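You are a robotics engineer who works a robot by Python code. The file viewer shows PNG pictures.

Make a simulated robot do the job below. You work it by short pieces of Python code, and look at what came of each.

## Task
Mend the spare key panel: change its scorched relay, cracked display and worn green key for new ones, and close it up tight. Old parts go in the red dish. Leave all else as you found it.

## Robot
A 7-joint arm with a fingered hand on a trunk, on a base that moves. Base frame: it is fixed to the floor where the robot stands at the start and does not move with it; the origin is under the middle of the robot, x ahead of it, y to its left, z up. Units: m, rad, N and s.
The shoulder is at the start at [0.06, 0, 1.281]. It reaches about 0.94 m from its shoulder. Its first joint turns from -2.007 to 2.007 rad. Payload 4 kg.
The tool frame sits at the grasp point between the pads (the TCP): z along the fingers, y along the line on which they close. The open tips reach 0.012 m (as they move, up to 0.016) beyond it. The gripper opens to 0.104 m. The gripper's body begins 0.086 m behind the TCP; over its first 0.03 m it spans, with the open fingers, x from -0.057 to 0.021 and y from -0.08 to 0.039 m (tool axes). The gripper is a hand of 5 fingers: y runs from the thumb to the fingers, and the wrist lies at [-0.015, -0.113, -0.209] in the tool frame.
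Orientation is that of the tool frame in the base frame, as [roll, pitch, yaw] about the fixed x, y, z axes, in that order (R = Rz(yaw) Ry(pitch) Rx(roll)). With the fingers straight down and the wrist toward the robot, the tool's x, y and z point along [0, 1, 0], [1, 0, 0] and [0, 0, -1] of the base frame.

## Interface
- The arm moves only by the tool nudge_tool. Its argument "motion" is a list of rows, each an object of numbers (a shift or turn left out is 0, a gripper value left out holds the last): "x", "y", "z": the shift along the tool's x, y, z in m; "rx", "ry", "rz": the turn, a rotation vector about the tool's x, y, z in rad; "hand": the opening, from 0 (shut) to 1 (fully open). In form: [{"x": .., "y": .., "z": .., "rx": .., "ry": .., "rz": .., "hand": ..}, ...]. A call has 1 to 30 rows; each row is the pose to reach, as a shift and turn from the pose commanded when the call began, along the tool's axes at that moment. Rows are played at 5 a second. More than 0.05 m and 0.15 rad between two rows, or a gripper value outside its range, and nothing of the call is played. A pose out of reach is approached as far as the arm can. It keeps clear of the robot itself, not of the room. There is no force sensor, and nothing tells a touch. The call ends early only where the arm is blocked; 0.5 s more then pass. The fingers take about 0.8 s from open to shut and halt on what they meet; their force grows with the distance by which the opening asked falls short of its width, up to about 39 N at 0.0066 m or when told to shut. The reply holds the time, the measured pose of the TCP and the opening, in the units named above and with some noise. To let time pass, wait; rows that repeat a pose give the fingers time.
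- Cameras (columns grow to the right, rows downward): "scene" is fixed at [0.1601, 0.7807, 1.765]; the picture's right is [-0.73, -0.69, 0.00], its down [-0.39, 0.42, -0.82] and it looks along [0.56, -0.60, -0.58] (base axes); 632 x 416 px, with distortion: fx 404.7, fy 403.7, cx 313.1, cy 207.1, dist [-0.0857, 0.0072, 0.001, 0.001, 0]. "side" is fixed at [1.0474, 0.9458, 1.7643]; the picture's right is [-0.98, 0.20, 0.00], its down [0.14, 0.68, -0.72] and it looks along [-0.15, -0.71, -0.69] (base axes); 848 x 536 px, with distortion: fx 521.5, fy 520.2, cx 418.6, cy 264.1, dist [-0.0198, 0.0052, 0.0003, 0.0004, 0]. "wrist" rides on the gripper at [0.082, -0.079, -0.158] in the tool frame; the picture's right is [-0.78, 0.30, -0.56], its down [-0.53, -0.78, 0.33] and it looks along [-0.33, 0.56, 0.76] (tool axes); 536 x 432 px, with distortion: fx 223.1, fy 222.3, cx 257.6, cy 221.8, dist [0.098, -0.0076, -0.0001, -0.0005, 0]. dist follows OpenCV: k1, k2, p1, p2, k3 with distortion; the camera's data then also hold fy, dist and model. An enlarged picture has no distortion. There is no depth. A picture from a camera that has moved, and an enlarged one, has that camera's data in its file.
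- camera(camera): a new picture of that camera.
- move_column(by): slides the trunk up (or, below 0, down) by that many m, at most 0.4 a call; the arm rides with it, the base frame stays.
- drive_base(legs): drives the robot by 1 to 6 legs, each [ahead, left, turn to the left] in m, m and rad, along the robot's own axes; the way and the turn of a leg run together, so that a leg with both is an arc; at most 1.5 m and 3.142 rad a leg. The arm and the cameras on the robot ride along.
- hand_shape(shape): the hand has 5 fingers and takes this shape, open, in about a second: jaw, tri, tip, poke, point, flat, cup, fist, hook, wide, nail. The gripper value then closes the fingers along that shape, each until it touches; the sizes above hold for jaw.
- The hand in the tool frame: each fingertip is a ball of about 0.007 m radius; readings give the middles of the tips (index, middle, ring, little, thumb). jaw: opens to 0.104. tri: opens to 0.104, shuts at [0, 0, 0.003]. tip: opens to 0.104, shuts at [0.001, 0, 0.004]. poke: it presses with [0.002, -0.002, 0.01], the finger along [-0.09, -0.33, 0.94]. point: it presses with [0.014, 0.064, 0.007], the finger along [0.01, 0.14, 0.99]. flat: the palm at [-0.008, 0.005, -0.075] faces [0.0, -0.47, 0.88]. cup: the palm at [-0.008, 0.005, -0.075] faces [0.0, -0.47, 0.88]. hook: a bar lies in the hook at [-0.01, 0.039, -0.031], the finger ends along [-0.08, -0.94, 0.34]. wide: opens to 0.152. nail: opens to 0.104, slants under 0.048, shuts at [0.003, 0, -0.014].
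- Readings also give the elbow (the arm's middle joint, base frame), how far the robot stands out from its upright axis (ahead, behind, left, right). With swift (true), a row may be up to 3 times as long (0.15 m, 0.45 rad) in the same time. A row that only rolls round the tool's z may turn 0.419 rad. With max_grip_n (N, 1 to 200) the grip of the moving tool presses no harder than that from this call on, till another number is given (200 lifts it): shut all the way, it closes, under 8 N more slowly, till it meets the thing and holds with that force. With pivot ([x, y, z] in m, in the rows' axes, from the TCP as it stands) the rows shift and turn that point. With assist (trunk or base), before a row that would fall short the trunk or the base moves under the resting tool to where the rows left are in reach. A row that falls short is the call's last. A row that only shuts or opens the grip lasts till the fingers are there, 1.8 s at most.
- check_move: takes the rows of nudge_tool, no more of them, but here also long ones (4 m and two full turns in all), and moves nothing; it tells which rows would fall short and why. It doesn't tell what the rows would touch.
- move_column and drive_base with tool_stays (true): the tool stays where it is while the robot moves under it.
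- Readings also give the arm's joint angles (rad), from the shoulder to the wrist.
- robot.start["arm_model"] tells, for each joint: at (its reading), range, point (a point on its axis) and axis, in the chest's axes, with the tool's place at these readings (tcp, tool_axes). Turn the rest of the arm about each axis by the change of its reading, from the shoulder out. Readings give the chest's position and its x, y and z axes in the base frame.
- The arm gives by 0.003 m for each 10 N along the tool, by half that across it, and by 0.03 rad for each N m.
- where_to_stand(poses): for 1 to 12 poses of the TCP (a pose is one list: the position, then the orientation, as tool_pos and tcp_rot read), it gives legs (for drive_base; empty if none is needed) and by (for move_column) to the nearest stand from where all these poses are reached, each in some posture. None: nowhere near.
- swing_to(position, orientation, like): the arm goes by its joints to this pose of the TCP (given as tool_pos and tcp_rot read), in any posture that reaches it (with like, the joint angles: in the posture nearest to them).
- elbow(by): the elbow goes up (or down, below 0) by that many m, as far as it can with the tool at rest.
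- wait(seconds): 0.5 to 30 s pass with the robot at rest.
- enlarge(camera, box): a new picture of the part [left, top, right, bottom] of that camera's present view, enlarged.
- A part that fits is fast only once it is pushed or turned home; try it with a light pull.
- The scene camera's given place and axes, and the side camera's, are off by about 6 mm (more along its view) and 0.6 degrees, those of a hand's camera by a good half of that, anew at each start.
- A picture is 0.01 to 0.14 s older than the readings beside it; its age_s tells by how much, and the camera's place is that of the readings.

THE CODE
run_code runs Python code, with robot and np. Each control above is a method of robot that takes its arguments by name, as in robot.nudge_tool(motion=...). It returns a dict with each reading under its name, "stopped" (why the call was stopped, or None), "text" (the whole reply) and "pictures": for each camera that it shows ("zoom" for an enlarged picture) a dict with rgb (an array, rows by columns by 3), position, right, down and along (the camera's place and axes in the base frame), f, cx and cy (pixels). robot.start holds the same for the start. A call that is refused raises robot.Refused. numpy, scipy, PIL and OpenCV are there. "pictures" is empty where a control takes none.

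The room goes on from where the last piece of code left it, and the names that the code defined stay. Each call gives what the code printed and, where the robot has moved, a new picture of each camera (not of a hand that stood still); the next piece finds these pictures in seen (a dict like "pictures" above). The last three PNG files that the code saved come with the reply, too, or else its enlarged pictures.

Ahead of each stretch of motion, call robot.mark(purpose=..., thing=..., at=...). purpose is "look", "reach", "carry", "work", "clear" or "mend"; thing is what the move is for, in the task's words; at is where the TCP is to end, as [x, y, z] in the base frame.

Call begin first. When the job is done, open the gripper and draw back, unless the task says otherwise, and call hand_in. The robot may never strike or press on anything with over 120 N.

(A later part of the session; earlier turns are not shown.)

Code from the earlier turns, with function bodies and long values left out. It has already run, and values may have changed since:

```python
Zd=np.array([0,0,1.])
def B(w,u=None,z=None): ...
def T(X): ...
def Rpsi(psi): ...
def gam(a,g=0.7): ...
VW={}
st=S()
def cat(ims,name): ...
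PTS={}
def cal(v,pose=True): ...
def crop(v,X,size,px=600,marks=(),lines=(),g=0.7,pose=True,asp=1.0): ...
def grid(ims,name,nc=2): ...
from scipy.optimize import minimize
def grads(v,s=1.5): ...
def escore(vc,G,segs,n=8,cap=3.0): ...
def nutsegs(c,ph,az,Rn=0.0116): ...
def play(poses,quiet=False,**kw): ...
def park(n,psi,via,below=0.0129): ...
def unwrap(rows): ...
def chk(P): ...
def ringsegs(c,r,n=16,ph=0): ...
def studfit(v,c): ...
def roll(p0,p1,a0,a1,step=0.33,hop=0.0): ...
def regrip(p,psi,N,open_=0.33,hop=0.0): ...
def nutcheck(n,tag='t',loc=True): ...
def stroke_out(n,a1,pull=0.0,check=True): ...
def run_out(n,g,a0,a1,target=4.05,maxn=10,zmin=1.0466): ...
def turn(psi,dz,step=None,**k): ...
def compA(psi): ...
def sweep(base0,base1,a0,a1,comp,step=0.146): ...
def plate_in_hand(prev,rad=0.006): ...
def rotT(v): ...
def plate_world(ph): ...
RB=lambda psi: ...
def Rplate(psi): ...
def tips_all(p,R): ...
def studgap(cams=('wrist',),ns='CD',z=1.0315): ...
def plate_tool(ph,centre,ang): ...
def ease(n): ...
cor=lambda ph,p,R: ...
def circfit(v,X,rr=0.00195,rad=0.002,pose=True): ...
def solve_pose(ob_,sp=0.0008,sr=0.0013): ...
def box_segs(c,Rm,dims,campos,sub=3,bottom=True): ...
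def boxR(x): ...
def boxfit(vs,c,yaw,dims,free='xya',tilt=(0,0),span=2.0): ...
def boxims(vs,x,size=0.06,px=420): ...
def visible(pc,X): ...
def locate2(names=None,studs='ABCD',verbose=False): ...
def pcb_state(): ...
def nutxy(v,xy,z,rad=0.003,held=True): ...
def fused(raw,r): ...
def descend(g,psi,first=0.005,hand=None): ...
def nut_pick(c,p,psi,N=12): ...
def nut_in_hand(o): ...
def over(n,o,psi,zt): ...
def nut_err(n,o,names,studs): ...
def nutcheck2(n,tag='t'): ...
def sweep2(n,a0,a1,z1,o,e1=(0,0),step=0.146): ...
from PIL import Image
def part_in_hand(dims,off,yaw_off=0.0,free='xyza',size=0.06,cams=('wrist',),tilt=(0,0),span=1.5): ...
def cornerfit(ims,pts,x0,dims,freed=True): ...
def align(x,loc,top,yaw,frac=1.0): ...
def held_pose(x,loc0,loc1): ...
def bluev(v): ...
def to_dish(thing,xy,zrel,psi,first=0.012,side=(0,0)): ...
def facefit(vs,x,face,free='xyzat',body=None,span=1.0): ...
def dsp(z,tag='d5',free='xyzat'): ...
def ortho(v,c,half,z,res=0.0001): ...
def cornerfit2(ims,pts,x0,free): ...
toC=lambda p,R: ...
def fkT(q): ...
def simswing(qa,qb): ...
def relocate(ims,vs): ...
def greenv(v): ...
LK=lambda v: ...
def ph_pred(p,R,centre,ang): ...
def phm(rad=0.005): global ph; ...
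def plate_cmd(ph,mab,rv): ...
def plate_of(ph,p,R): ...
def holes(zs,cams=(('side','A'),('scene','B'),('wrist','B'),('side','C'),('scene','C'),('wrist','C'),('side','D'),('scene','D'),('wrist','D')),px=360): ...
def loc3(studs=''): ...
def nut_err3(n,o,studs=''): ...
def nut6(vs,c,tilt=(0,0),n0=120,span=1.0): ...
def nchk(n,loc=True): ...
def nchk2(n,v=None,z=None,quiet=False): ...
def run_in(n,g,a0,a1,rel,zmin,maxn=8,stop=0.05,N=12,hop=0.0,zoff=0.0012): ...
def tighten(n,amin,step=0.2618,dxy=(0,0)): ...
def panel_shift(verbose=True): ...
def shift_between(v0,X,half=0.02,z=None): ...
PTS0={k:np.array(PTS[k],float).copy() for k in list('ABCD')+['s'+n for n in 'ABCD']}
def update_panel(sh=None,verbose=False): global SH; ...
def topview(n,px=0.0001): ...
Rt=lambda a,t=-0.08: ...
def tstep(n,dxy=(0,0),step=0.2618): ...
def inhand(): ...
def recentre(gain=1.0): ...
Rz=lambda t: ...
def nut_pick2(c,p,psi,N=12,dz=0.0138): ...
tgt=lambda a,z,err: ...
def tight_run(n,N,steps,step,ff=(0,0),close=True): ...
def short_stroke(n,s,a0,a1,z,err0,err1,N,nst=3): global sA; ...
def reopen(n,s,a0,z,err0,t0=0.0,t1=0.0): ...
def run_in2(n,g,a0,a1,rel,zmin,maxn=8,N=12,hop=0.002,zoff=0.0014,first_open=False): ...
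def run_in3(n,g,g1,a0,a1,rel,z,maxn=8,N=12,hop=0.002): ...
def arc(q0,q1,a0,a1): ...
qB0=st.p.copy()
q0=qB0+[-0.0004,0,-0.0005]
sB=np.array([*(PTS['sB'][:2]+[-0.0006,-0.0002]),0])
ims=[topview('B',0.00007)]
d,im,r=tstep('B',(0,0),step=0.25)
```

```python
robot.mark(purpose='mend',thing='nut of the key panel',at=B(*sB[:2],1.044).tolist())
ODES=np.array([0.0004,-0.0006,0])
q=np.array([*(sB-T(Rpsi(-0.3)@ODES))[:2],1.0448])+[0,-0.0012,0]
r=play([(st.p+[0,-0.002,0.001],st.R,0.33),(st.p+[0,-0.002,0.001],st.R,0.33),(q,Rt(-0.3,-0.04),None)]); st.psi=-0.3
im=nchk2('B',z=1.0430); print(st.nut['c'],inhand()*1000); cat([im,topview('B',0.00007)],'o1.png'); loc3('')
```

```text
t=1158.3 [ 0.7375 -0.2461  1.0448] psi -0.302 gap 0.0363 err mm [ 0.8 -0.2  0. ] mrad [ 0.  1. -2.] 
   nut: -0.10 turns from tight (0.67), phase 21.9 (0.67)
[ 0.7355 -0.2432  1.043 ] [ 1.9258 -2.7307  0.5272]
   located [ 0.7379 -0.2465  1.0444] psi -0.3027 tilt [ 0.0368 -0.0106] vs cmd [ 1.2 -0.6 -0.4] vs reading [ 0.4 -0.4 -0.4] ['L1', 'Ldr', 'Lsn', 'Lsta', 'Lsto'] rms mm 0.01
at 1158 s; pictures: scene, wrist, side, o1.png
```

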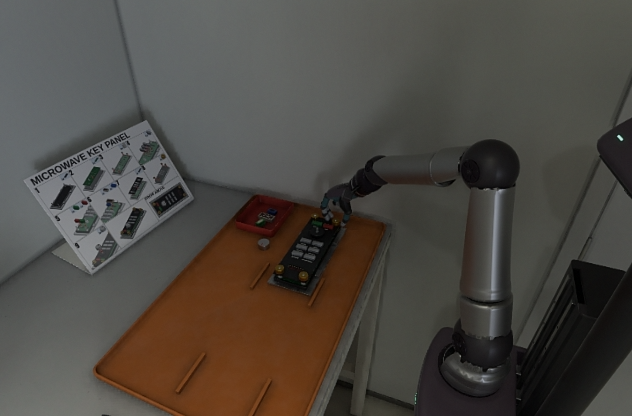

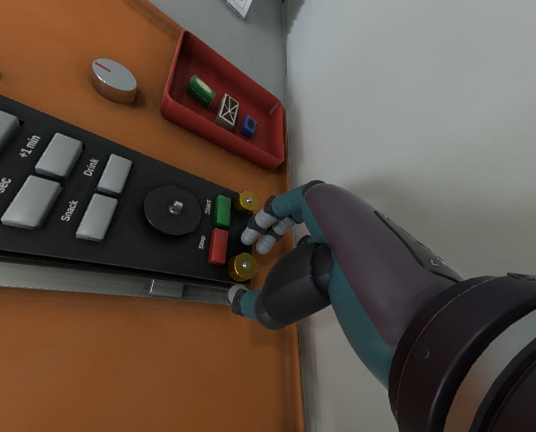

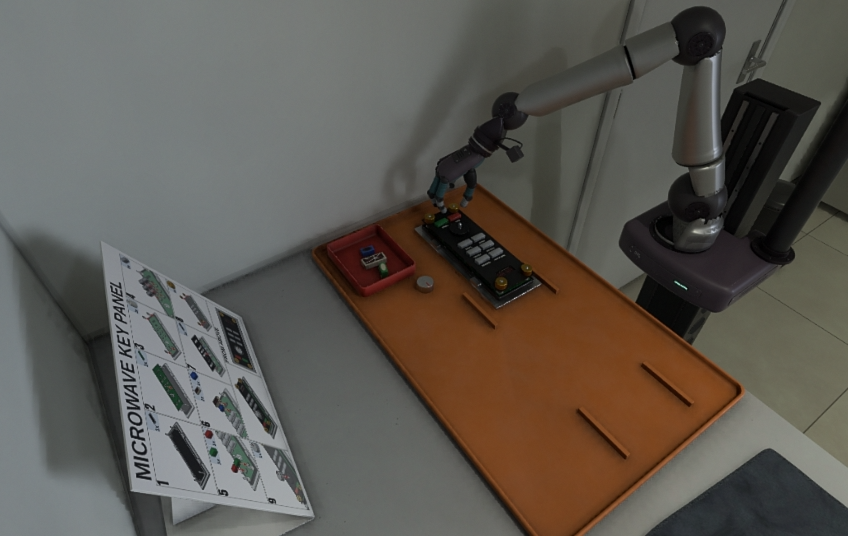

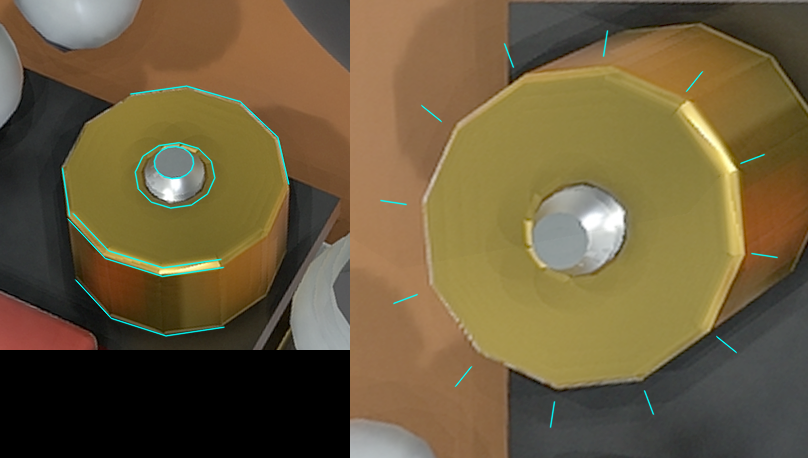

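```python
print(len(VW))
for k,v in VW.items():
    try: print(k,v.get('cam'),v['rgb'].shape,'pos',T(v['position']).round(3),'f %.0f'%v['f'],[ (kk,v[kk]) for kk in v if kk in('clock','t','age_s')])
    except Exception as ex: print(k,type(v))
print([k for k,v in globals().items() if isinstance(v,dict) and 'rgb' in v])
import os,glob
print(sorted(glob.glob('*'))[:100])
```

```text
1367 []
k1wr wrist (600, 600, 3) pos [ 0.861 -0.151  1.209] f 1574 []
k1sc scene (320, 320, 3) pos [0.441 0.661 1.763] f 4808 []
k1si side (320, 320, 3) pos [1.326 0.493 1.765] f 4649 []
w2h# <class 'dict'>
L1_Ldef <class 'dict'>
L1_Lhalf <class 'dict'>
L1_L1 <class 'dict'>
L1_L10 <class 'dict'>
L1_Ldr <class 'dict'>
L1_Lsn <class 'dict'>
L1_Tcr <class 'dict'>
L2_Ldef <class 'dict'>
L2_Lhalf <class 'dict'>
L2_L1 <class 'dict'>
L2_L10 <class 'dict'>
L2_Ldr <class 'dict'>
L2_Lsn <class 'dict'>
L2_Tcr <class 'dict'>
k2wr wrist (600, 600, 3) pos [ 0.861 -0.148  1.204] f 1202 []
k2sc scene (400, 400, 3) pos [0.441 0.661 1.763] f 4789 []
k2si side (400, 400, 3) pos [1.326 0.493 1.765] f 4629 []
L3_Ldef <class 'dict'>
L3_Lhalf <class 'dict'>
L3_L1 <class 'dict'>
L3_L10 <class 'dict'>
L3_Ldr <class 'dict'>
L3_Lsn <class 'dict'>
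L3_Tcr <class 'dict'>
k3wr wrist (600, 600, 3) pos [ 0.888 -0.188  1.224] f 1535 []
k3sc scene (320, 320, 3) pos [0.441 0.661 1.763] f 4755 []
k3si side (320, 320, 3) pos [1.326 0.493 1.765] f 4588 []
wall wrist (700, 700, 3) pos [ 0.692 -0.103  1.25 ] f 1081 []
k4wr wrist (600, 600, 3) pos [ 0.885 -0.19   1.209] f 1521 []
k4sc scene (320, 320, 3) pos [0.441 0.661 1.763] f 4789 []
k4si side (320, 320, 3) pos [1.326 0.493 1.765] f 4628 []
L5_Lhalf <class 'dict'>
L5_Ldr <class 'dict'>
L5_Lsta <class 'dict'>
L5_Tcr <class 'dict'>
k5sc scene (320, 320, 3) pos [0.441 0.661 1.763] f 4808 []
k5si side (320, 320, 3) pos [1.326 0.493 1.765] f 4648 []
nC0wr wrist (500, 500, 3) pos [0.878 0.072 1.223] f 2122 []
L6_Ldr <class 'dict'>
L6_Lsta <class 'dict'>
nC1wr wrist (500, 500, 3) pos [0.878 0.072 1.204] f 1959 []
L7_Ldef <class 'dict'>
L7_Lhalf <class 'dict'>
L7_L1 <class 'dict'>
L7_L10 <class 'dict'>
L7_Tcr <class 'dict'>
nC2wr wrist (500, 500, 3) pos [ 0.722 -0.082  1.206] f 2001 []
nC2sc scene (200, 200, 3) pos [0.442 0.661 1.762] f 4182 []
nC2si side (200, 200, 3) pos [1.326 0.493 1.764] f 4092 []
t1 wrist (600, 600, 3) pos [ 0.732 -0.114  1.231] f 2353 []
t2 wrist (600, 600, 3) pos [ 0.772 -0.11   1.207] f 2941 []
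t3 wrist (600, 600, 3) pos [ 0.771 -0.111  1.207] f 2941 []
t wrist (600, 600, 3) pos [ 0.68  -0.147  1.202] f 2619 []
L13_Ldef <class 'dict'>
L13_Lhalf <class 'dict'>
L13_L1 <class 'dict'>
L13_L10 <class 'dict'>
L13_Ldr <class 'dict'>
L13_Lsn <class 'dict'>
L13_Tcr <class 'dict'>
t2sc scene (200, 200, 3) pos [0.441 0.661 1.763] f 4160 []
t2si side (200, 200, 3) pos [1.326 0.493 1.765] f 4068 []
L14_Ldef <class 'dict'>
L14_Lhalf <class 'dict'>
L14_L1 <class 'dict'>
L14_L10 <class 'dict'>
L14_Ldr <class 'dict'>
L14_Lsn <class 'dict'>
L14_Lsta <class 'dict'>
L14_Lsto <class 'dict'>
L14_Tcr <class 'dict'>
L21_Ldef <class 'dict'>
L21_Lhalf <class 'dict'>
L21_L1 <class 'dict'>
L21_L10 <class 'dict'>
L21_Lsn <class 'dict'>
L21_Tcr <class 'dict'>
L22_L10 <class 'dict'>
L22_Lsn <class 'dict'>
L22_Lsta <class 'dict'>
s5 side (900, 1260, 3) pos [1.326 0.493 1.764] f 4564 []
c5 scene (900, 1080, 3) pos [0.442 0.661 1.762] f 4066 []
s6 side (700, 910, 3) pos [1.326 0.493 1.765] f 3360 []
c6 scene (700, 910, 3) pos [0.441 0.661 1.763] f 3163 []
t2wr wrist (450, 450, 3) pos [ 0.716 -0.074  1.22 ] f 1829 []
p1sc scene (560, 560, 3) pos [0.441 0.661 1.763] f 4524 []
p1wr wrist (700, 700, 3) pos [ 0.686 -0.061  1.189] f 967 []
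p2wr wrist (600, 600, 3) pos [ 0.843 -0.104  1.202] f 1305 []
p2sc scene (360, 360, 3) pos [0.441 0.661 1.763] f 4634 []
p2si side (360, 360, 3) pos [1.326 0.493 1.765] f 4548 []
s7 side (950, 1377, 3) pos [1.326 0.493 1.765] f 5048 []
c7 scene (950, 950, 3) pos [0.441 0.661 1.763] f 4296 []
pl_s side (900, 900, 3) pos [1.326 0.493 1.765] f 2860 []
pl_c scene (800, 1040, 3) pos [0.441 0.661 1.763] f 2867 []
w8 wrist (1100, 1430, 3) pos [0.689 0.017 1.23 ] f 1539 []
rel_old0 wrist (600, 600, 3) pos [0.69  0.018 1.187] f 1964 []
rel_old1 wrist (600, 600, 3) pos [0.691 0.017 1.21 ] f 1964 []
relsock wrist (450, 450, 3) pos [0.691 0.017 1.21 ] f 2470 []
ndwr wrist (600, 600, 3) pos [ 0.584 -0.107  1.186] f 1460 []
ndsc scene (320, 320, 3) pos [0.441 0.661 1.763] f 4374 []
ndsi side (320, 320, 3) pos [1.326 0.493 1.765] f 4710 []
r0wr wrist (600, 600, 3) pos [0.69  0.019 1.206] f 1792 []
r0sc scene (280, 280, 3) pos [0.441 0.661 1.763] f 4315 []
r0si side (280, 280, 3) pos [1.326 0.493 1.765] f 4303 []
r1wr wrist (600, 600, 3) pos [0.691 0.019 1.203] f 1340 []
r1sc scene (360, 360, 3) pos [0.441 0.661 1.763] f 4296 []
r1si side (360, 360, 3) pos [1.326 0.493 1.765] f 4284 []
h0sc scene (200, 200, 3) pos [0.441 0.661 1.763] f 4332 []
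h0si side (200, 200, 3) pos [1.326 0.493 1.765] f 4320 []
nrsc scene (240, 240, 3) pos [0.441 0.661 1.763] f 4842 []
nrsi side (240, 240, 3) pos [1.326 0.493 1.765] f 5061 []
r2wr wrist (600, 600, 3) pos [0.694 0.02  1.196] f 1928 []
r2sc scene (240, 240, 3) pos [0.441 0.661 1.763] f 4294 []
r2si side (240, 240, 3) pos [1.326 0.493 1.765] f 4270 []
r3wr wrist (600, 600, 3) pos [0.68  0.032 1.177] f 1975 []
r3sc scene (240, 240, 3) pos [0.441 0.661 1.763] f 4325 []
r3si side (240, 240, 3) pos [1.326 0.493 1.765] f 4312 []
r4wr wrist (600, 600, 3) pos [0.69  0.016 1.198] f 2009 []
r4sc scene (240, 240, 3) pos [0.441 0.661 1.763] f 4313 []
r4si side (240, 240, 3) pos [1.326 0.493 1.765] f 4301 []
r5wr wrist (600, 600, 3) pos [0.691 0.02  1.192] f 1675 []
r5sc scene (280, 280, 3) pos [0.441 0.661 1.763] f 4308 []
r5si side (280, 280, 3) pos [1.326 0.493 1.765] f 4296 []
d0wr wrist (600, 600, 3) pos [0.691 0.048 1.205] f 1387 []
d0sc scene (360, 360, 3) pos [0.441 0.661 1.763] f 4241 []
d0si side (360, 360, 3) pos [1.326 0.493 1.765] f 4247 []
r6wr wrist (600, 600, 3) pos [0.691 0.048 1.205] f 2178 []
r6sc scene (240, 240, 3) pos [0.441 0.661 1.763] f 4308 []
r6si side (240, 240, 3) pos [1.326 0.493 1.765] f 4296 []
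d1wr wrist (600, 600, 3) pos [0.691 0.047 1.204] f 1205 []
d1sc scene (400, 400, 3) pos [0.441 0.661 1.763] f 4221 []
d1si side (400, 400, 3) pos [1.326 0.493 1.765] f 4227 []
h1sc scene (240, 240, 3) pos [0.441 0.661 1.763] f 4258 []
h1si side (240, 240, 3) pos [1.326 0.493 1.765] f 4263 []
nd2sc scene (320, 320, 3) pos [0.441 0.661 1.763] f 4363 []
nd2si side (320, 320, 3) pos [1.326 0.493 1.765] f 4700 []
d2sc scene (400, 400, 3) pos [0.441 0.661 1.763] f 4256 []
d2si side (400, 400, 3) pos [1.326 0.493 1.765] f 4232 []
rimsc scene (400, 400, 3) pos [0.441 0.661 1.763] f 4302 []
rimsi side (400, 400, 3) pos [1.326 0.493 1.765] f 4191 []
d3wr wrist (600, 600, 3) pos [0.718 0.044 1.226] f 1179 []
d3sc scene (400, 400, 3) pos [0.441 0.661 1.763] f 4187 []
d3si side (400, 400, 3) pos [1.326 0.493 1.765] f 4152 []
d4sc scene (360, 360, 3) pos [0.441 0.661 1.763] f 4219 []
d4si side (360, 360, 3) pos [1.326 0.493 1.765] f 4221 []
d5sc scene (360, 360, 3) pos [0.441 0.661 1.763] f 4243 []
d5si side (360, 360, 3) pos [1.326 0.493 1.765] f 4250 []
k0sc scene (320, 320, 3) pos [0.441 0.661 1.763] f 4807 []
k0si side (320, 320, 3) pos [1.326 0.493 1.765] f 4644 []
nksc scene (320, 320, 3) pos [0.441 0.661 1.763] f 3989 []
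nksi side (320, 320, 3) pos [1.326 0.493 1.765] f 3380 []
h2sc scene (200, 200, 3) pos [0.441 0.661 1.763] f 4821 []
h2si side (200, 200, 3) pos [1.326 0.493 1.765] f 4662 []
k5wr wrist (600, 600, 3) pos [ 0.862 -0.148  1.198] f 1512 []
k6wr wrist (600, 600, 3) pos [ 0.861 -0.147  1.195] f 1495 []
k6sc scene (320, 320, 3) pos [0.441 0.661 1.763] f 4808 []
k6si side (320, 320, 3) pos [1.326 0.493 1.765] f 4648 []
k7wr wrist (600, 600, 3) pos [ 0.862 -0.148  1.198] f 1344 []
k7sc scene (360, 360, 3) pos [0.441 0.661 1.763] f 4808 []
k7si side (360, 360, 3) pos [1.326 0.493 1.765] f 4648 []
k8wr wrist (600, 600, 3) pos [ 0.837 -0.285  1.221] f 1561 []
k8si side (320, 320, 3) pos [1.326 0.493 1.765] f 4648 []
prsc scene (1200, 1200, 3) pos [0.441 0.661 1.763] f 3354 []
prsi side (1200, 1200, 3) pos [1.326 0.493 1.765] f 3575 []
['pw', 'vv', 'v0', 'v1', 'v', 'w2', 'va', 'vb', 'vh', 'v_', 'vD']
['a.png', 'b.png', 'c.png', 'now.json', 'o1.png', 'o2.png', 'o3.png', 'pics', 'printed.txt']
at 1158 s; pictures: none, as the robot has not moved
```

```python
keys=list(VW.keys()); print(keys[:60])
ims=[]
def nfit(v,xy,z=1.0431):
    vc=cal(v); cp=T(vc['position']); c,s,_=nutxy(v,xy,z,rad=0.005)
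    az=np.arctan2(cp[1]-c[1],cp[0]-c[0]); t=np.array([-np.sin(az),np.cos(az),0]); G=grads(v,1.5)
    f=lambda x:-escore(vc,G,np.r_[nutsegs(c+[x[0]*1e-3,x[1]*1e-3,0],x[2]*0.1,az),ringsegs(c+[x[0]*1e-3,x[1]*1e-3,0],0.004,12,x[2]*0.1)])
    b=min((f((i,j,a)),i,j,a) for i in (-.3,0,.3) for j in (-.3,0,.3) for a in np.arange(0,5.23,0.26))
    o=minimize(f,b[1:],method='Nelder-Mead'); c=c+[o.x[0]*1e-3,o.x[1]*1e-3,0]; ph=np.degrees(o.x[2]*0.1)%30
    X=lambda x:c+t*x[1]*1e-3+Zd*x[0]*1e-3
    f2=lambda x:-escore(vc,G,ringsegs(X(x),0.00195),n=3,cap=6)
    b=min((f2((a,b_)),a,b_) for a in np.arange(-2.4,2.8,0.15) for b_ in (-0.3,0,0.3)); o2=minimize(f2,b[1:],method='Nelder-Mead')
    print('c',c,'phase %.1f'%ph,'rel %.2f'%(2.07-o2.x[0]),'scores %.2f %.2f'%(-o.fun,-o2.fun))
    return c
for k in ('nC0wr','nC1wr'):
    c_=nfit(VW[k],PTS0['sC'][:2] if 'sC' in PTS0 else [0.802,-0.004])
    ims.append(Image.fromarray(gam(ortho(VW[k],c_,(0.017,0.017),1.0431,0.00008),0.55))); ims.append(crop(VW[k],c_-[0,0,0.002],0.034,425))
c_=nfit(VW['t'],sB[:2]); ims.append(Image.fromarray(gam(ortho(VW['t'],c_,(0.017,0.017),1.0431,0.00008),0.55))); ims.append(crop(VW['t'],c_-[0,0,0.002],0.034,425))
grid(ims,'o1.png',2)
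```

```text
['w1', 's0', 'c0', 'w1d', 'w1r', 'w1sheet', 'w2', 'w2sheet', 'c2h', 's2h', 'w2h', 'csheet', 'ssheet', 'w0', 'w0a', 'w0b', 's3', 'c3', 'w3', 'k1wr', 'k1sc', 'k1si', 'w2h#', 'L1_Ldef', 'L1_Lhalf', 'L1_L1', 'L1_L10', 'L1_Ldr', 'L1_Lsn', 'L1_Tcr', 'L2_Ldef', 'L2_Lhalf', 'L2_L1', 'L2_L10', 'L2_Ldr', 'L2_Lsn', 'L2_Tcr', 'k2wr', 'k2sc', 'k2si', 'L3_Ldef', 'L3_Lhalf', 'L3_L1', 'L3_L10', 'L3_Ldr', 'L3_Lsn', 'L3_Tcr', 'k3wr', 'k3sc', 'k3si', 'wall', 'k4wr', 'k4sc', 'k4si', 'L5_Lhalf', 'L5_Ldr', 'L5_Lsta', 'L5_Tcr', 'k5sc', 'k5si']
c [ 0.8011 -0.0044  1.0431] phase 26.5 rel 0.04 scores 0.67 0.72
c [ 0.8008 -0.0047  1.0431] phase 0.0 rel 0.12 scores 0.64 0.73
c [ 0.7362 -0.2443  1.0431] phase 21.4 rel 0.02 scores 0.68 0.67
at 1158 s; pictures: o1.png
```

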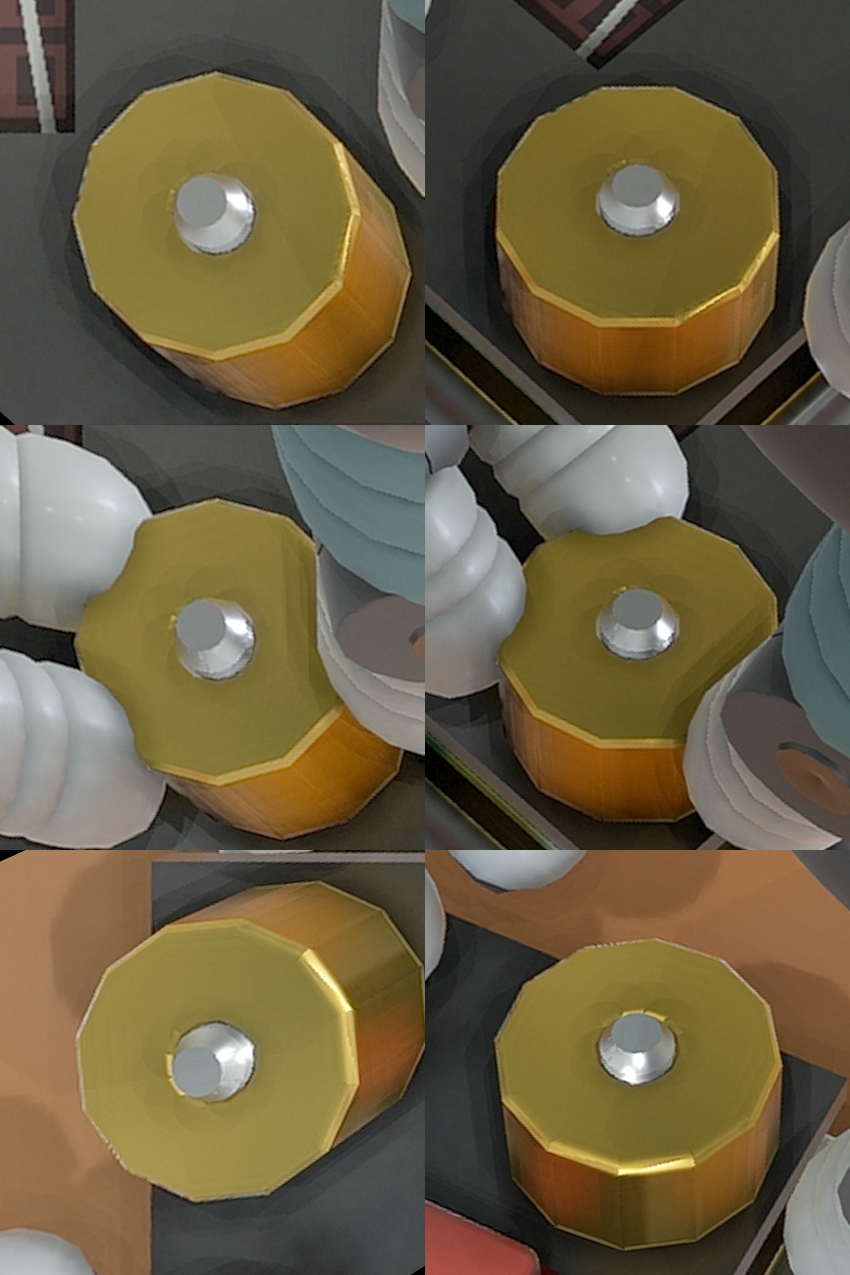

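```python
robot.mark(purpose='work',thing='nut of the key panel',at=B(*sB[:2],1.0435).tolist())
ODES=np.array([0.0,-0.0006,0])
q=st.p+recentre()+[0,0,-0.0007]
r=play([(q,Rt(-0.3,-0.06),None)])
loc3(''); im=nchk2('B',z=1.0430); print(st.nut['c'],inhand()*1000)
```

```text
t=1159.3 [ 0.7347 -0.2434  1.0446] psi -0.302 gap 0.0358 err mm [-0.2 -0.6  0.5] mrad [-1.  2. -2.] 
   located [ 0.7357 -0.2434  1.043 ] psi -0.3023 tilt [ 0.0559 -0.0186] vs cmd [ 0.8 -0.6 -1.1] vs reading [ 1.   0.1 -1.6] ['L1', 'L10', 'Ldr', 'Lsn', 'Lsta', 'Lsto'] rms mm 0.02
   nut: -0.14 turns from tight (0.67), phase 22.0 (0.70)
[ 0.7363 -0.2445  1.043 ] [-0.8463  0.9613  0.0676]
at 1159 s; pictures: scene, wrist, side, 6763_zoom.png, 6765_zoom.png, 6768_zoom.png
```

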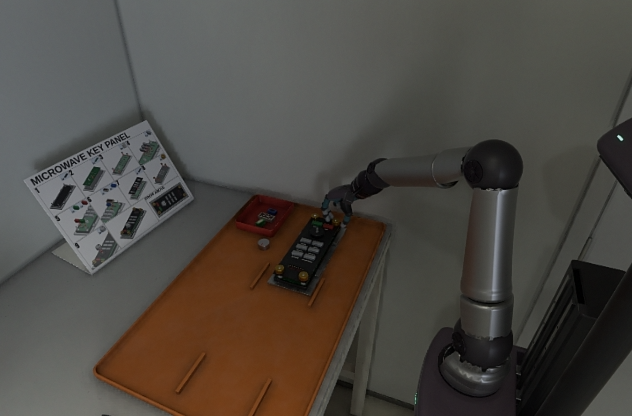

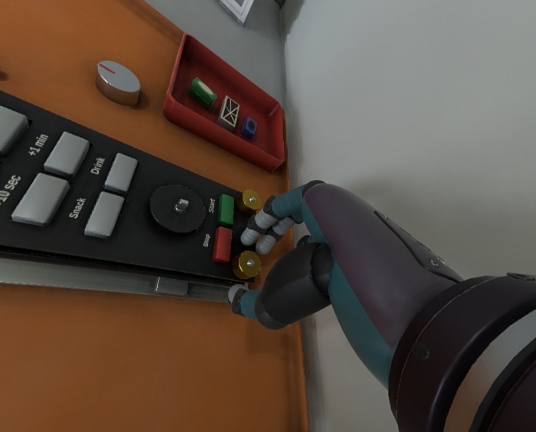

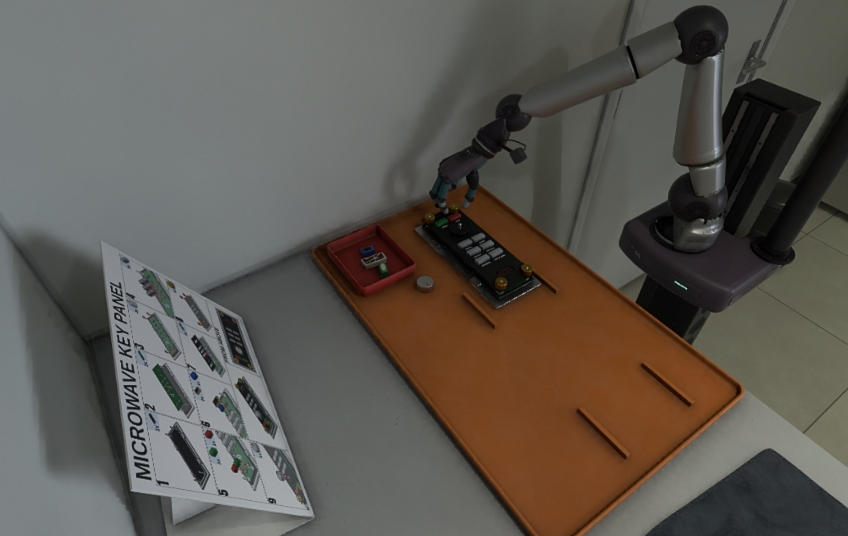

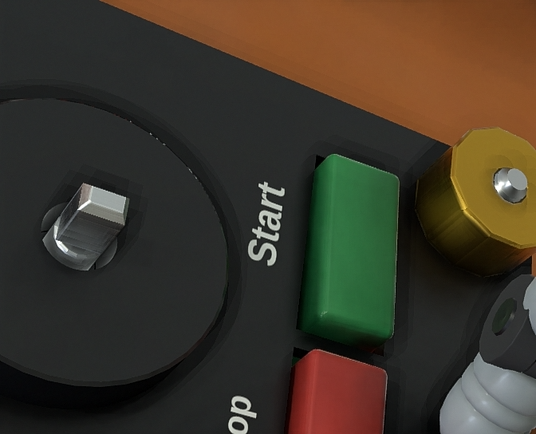

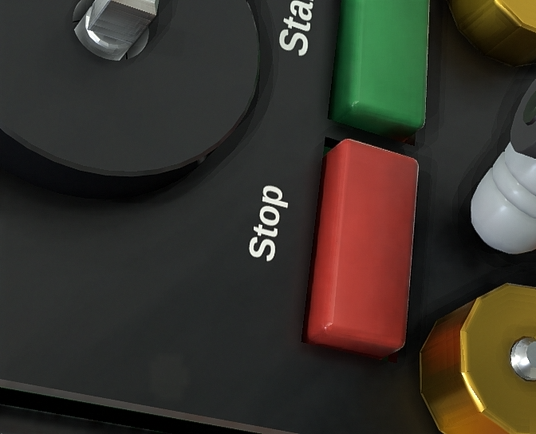

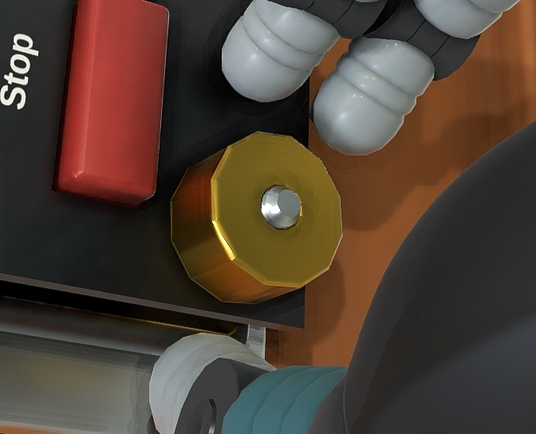

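```python
q=st.p+recentre()+[0,0,0.0003]
r=play([(q,st.R,None),(q,st.R,None),(q,st.R,0.0)],max_grip_n=26)
loc3(''); nchk2('B',z=1.043); print('   closed',(inhand()*1000).round(1),r['finger_gap'],(np.array(r['fingertips'])[[0,1,4]]*1000).round(1).tolist())
topview('B',0.00007).save('o1.png')
```

```text
t=1161.5 [ 0.7347 -0.2463  1.0435] psi -0.304 gap 0.0133 err mm [-1.4 -2.2 -0.9] mrad [-1.  2. -4.] 
   located [ 0.7356 -0.2454  1.043 ] psi -0.3044 tilt [ 0.0558 -0.0193] vs cmd [-0.5 -1.3 -1.4] vs reading [ 0.9  0.9 -0.5] ['L1', 'Ldr', 'Lsn', 'Lsta', 'Lsto'] rms mm 0.02
   nut: -0.27 turns from tight (0.68), phase 19.2 (0.67)
   closed [1.1 0.4 0.2] 0.0133 [[8.5, 14.4, 4.2], [-8.5, 13.2, 3.8], [0.3, -15.0, 2.3]]
at 1161 s; pictures: scene, wrist, side, o1.png
```

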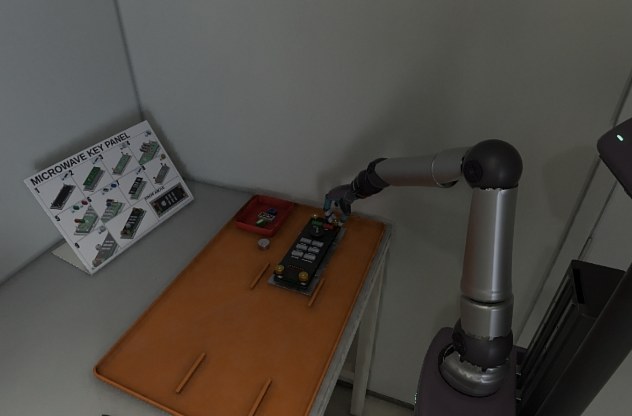

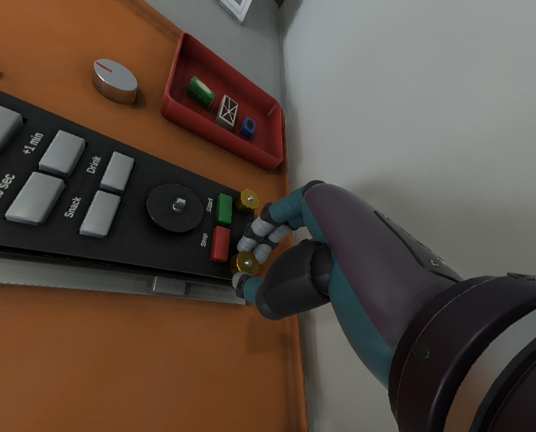

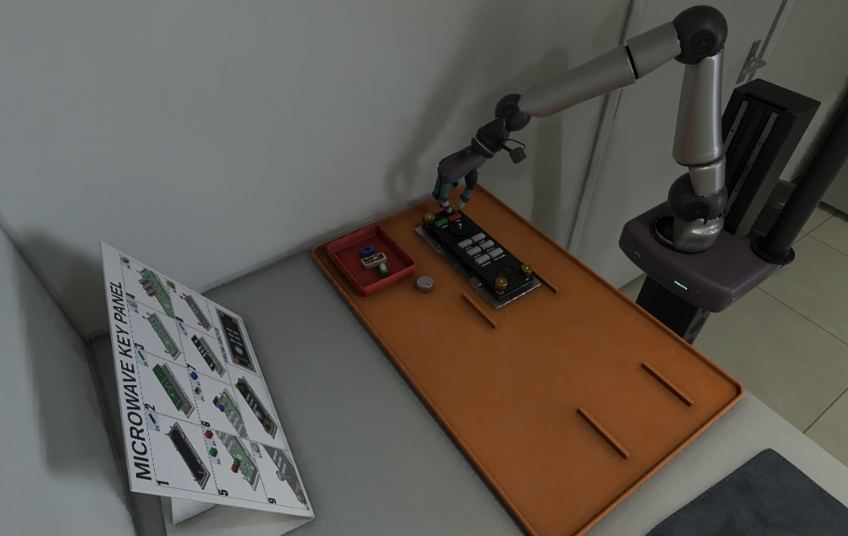

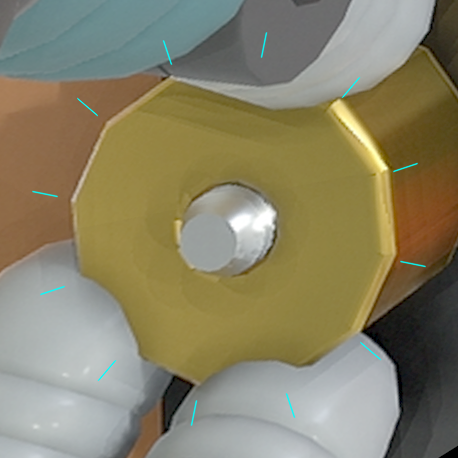

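```python
ODES=np.array([-0.0002,-0.0004,0])
ims=[]
for k in range(2):
    loc3(''); nchk2('B',z=1.043,quiet=True)
    rc=np.clip(recentre(0.6),-0.0008,0.0008)
    d,im,r=tstep('B',rc[:2],step=0.2); ims.append(topview('B',0.00007))
    if r['finger_gap']<0.007: break
cat(ims,'o1.png'); panel_shift(False)
```

```text
located [ 0.7356 -0.2454  1.043 ] psi -0.3044 tilt [ 0.0558 -0.0193] vs cmd [-0.5 -1.3 -1.4] vs reading [ 0.9  0.9 -0.5] ['L1', 'Ldr', 'Lsn', 'Lsta', 'Lsto'] rms mm 0.02
   nut: -0.34 turns from tight (0.68), phase 14.6 (0.60)
   psi -0.50 followed 4.5 deg in hand [ 1.1 -1.  -0.4] gap 0.0124 [[9.7, 12.9, 4.0], [-5.5, 13.3, 4.0], [-1.1, -15.3, 2.1]]
   located [ 0.7362 -0.2455  1.0432] psi -0.4969 tilt [ 0.046  -0.0285] vs cmd [-0.6 -2.  -1.2] vs reading [ 1.   0.6 -0.5] ['Ldr', 'Lsn', 'Lsta', 'Lsto'] rms mm 0.03
   nut: -0.16 turns from tight (0.77), phase 20.0 (0.58)
   psi -0.70 followed -1.6 deg in hand [ 4.9 -0.6 -1.1] gap 0.0116 [[10.4, 15.2, 4.1], [-9.4, 8.6, 1.7], [-1.0, -13.7, 2.0]]
   plate shift mm [0.85 2.81] turn mrad -5.5 n 16
at 1165 s; pictures: scene, wrist, side, o1.png
```

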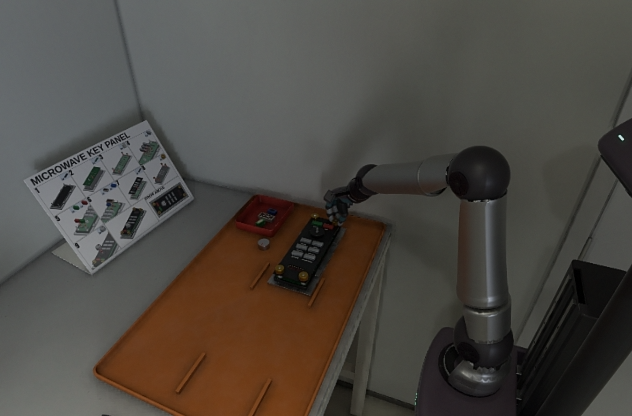

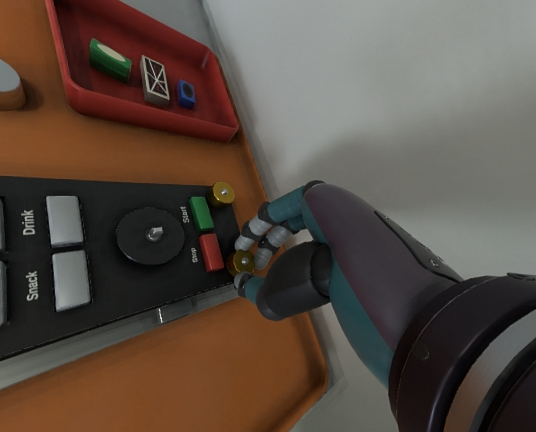

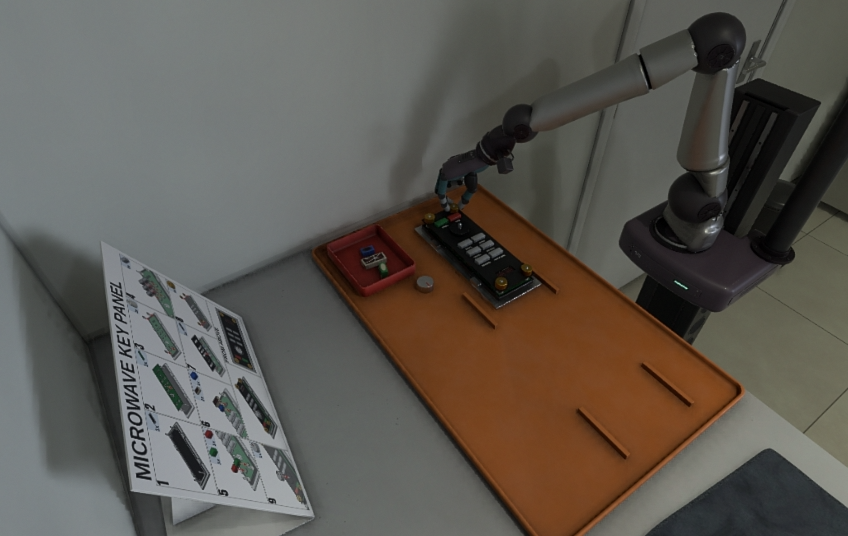

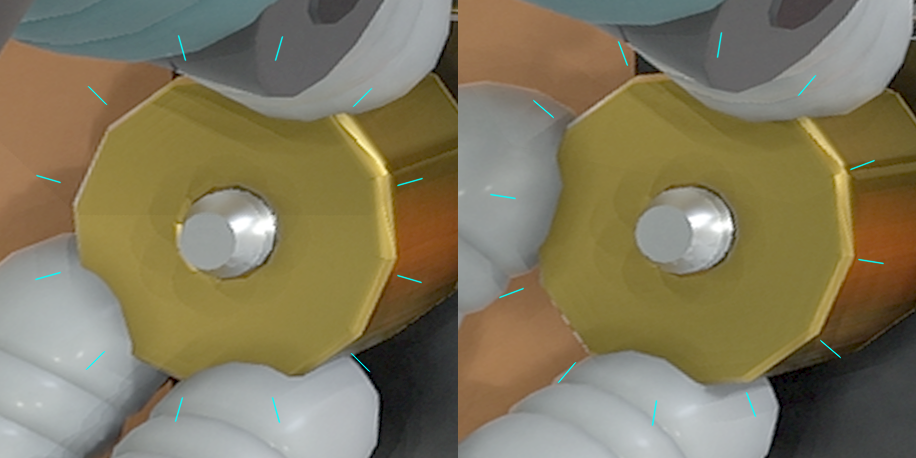

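```python
sB=np.array([0.7362,-0.2443,0]); a=-0.5
ODES=np.array([0.0,-0.0003,0])
xh=lambda a:np.array([-np.sin(a),np.cos(a),0])
q=np.array([*(sB-T(Rpsi(a)@ODES))[:2],1.0444])
r=play([(st.p,st.R,0.31),(q-0.0012*xh(a),Rt(-0.6,-0.06),None),(q+0.0003*xh(a),Rt(a,-0.06),None)]); st.psi=a
loc3(''); im=nchk2('B',z=1.0430); print(st.nut['c'],inhand()*1000); topview('B',0.00007).save('o1.png')
```

```text
t=1166.6 [ 0.7364 -0.2451  1.045 ] psi -0.501 gap 0.0314 err mm [-0.2 -0.9  0.6] mrad [ 1.  1. -1.] 
   located [ 0.7366 -0.2463  1.0444] psi -0.5025 tilt [ 0.0504 -0.0285] vs cmd [-0.  -2.2 -0. ] vs reading [ 0.2 -1.2 -0.6] ['Ldr', 'Lsn', 'Lsta', 'Lsto'] rms mm 0.03
   nut: -0.06 turns from tight (0.62), phase 22.1 (0.69)
[ 0.7363 -0.2444  1.043 ] [ 1.5462 -1.2782  1.2862]
at 1167 s; pictures: scene, wrist, side, o1.png
```

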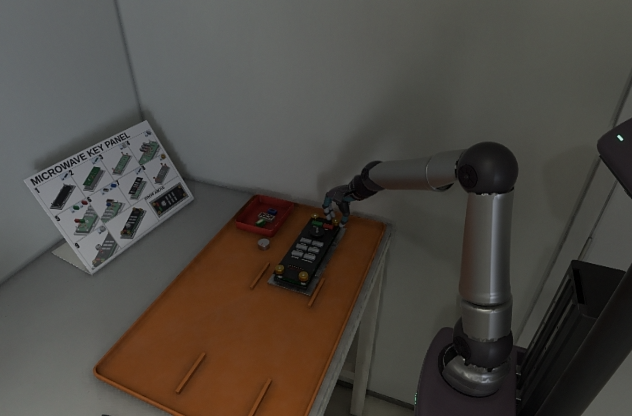

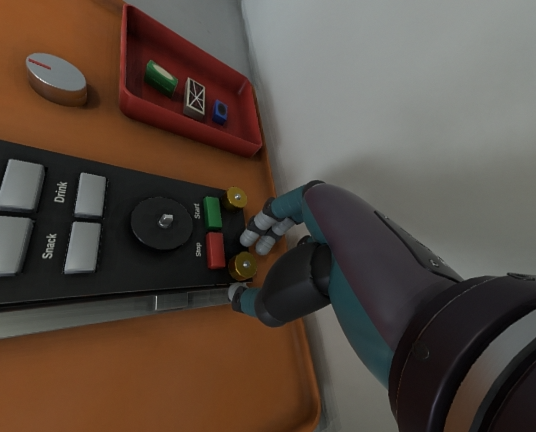

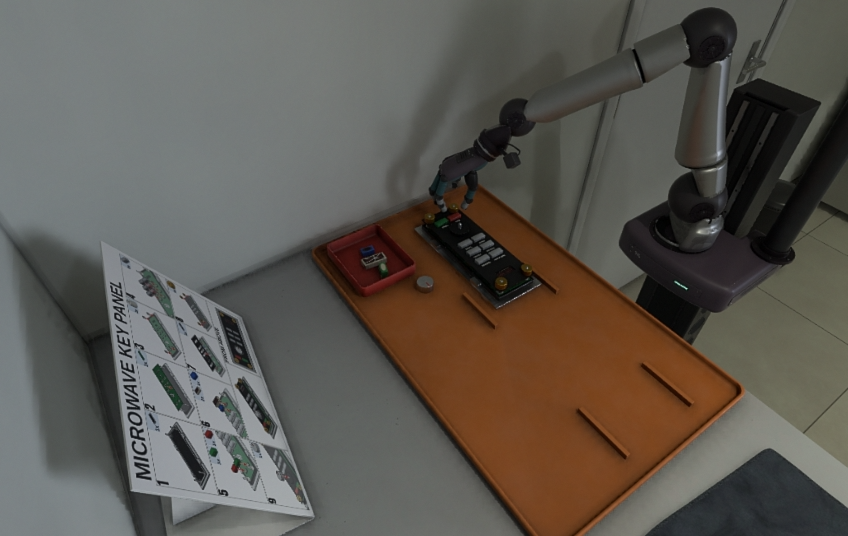

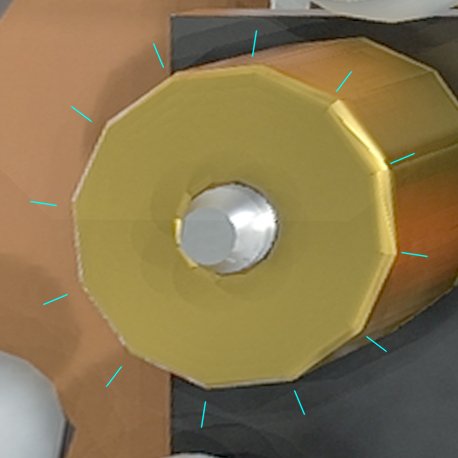

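```python
from scipy import ndimage as ndi
def phase2(v=None,c=None,px=0.00007):
    v=v or VW['t']; c=st.nut['c'] if c is None else c
    a=gam(ortho(v,c,(0.016,0.016),c[2],px),0.55).astype(float); m=a.shape[0]/2
    yel=(a[...,0]+a[...,1])/2-a[...,2]; gg=a[...,1]
    Y,X=np.mgrid[:a.shape[0],:a.shape[1]]; rr=np.hypot(Y-m,X-m)*px; an=np.arctan2(X-m,Y-m)
    S=0
    for ch in (yel,gg):
        gy=ndi.gaussian_filter(ch,2.5,order=(1,0)); gx=ndi.gaussian_filter(ch,2.5,order=(0,1)); th=np.arctan2(gx,gy); w=np.minimum(np.hypot(gx,gy),6)**2
        ok=(rr>0.0100)&(rr<0.0125)&(np.abs(np.cos(th-an))>0.94)
        S=S+np.sum(w[ok]*np.exp(12j*th[ok]))
    return (np.degrees(np.angle(S))/12+15)%30
print('phase2 open',phase2())
q=st.p+recentre()+[0,0,-0.0009]
r=play([(q,st.R,None),(q,st.R,None),(q,st.R,0.0)],max_grip_n=28)
def status(n):
    loc3('' if n in 'AB' else 'AB'); nchk2(n,z=1.043,quiet=True); r=st.last
    print('   psi %.2f phase %.1f / %.1f'%(st.psi,np.degrees(st.nut['ph']),phase2()),'in hand',(inhand()*1000).round(1),'gap',r['finger_gap'],(np.array(r['fingertips'])[[0,1,4]]*1000).round(1).tolist()); return topview(n,0.00007)
ims=[status('B')]
def lead_step(n,step,lead,gain=0.8,lim=0.0015):
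    rc=np.clip(recentre(gain),-lim,lim)+lead*xh(st.psi)
    play([(st.p+rc,Rz(-step)@st.R,None)],quiet=True); st.psi-=step; return status(n)
ODES=np.array([-0.0003,-0.0003,0])
if st.last['finger_gap']>0.010 and abs(inhand()[0])<0.002:
    ims.append(lead_step('B',0.14,0.0006))
cat(ims,'o1.png')
```

```text
phase2 open 21.091546060725626
t=1168.4 [ 0.7363 -0.2423  1.0449] psi -0.501 gap 0.0132 err mm [-0.2  0.1  1.4] mrad [ 1.  1. -1.] 
   located [ 0.7361 -0.2442  1.0431] psi -0.5016 tilt [ 0.0507 -0.0284] vs cmd [-0.4 -1.8 -0.4] vs reading [-0.2 -1.9 -1.8] ['Ldr', 'Lsn', 'Lsta', 'Lsto'] rms mm 0.02
   psi -0.50 phase 14.0 / 20.5 in hand [-0.4  0.   0.4] gap 0.0132 [[8.9, 13.9, 4.2], [-7.4, 13.9, 2.5], [0.1, -14.8, 2.6]]
   located [ 0.7372 -0.2423  1.043 ] psi -0.6415 tilt [ 0.045 -0.031] vs cmd [ 0.1 -0.2 -0.5] vs reading [ 0.1 -1.2 -1. ] ['Ldr', 'Lsn', 'Lsta', 'Lsto'] rms mm 0.02
   psi -0.64 phase 19.1 / 19.9 in hand [-2.4  0.3  0.2] gap 0.0118 [[8.1, 13.3, 4.4], [-9.5, 14.5, 3.0], [-4.2, -14.7, 1.6]]
at 1169 s; pictures: scene, wrist, side, o1.png
```

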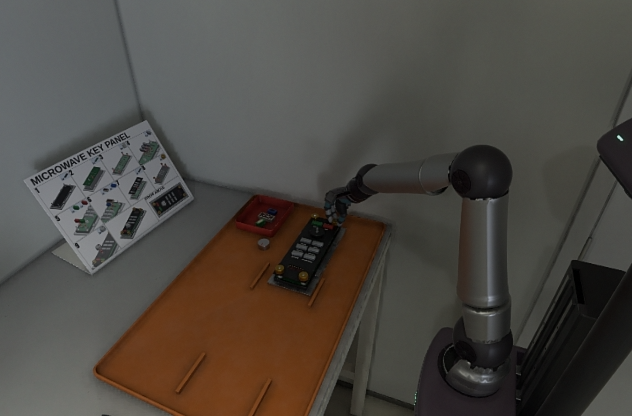

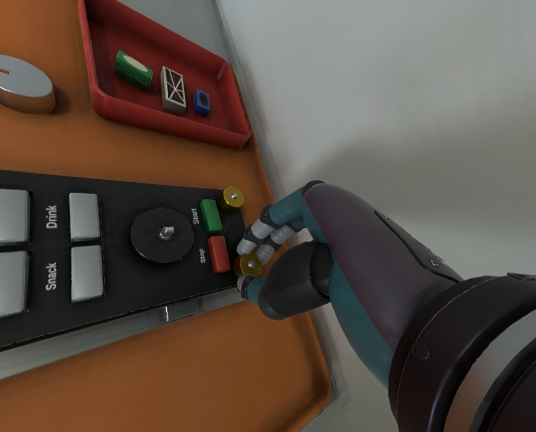

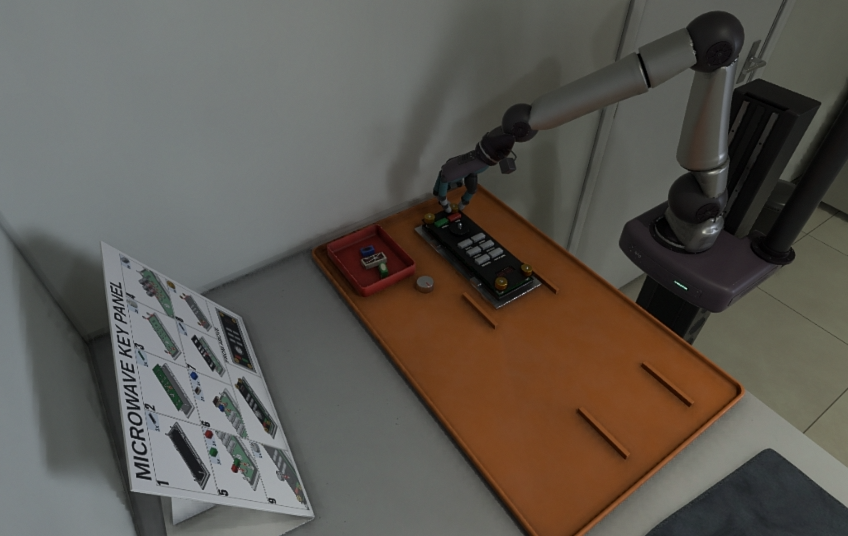

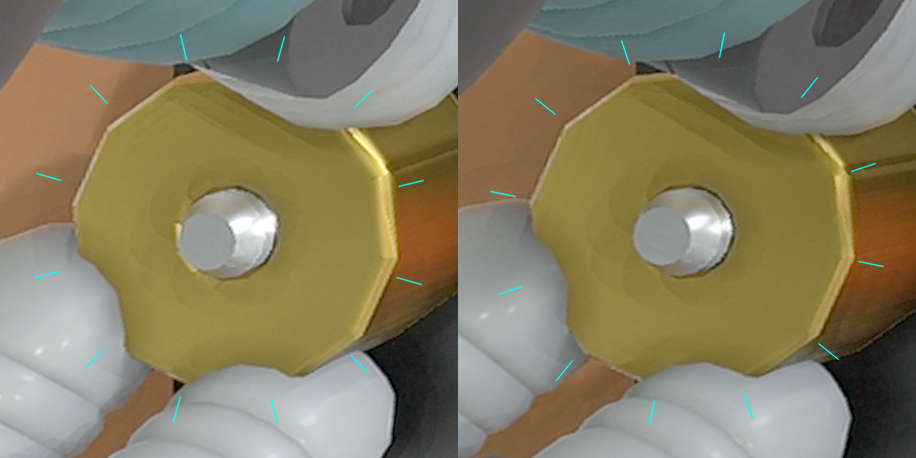

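```python
ims=[]
ODES=np.array([-0.0008,0.0,0])
for k in range(3):
    ims.append(lead_step('B',0.14,0.0,gain=0.4,lim=0.0008))
    if st.last['finger_gap']<0.008 or abs(inhand()[0])>0.0038: break
cat(ims,'o1.png'); panel_shift(False)
```

```text
located [ 0.7361 -0.2439  1.0437] psi -0.7788 tilt [ 0.0419 -0.0417] vs cmd [-0.7 -1.2  0.2] vs reading [-0.   0.6  0.4] ['Ldr', 'Lsn', 'Lsta', 'Lsto'] rms mm 0.03
   psi -0.78 phase 18.5 / 18.8 in hand [-0.5  0.2  0.9] gap 0.01 [[7.9, 10.5, 3.6], [-8.3, 13.3, 2.4], [-1.3, -10.5, 1.4]]
   located [ 0.7371 -0.2431  1.0434] psi -0.9156 tilt [ 0.0345 -0.0553] vs cmd [ 0.1 -0.4 -0.1] vs reading [ 1.  -0.3 -0.4] ['Ldr', 'Lsn', 'Lsta', 'Lsto'] rms mm 0.03
   psi -0.92 phase 21.7 / 19.0 in hand [-1.7  0.4  0.6] gap 0.0083 [[10.3, 7.9, 2.5], [-12.9, 9.9, 3.0], [-3.8, -11.0, 2.2]]
   located [ 0.7344 -0.2448  1.0435] psi -1.0599 tilt [ 0.032  -0.0588] vs cmd [-2.3 -1.8 -0. ] vs reading [-0.2 -0.8 -1.1] ['Ldr', 'Lsn', 'Lsta', 'Lsto'] rms mm 0.02
   psi -1.06 phase 20.6 / 18.2 in hand [1.5 0.4 0.7] gap 0.0074 [[11.2, 11.3, 3.4], [-10.8, 9.2, 1.7], [-3.4, -10.3, 1.8]]
   plate shift mm [0.89 2.8 ] turn mrad -5.3 n 16
at 1172 s; pictures: scene, wrist, side, o1.png
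```

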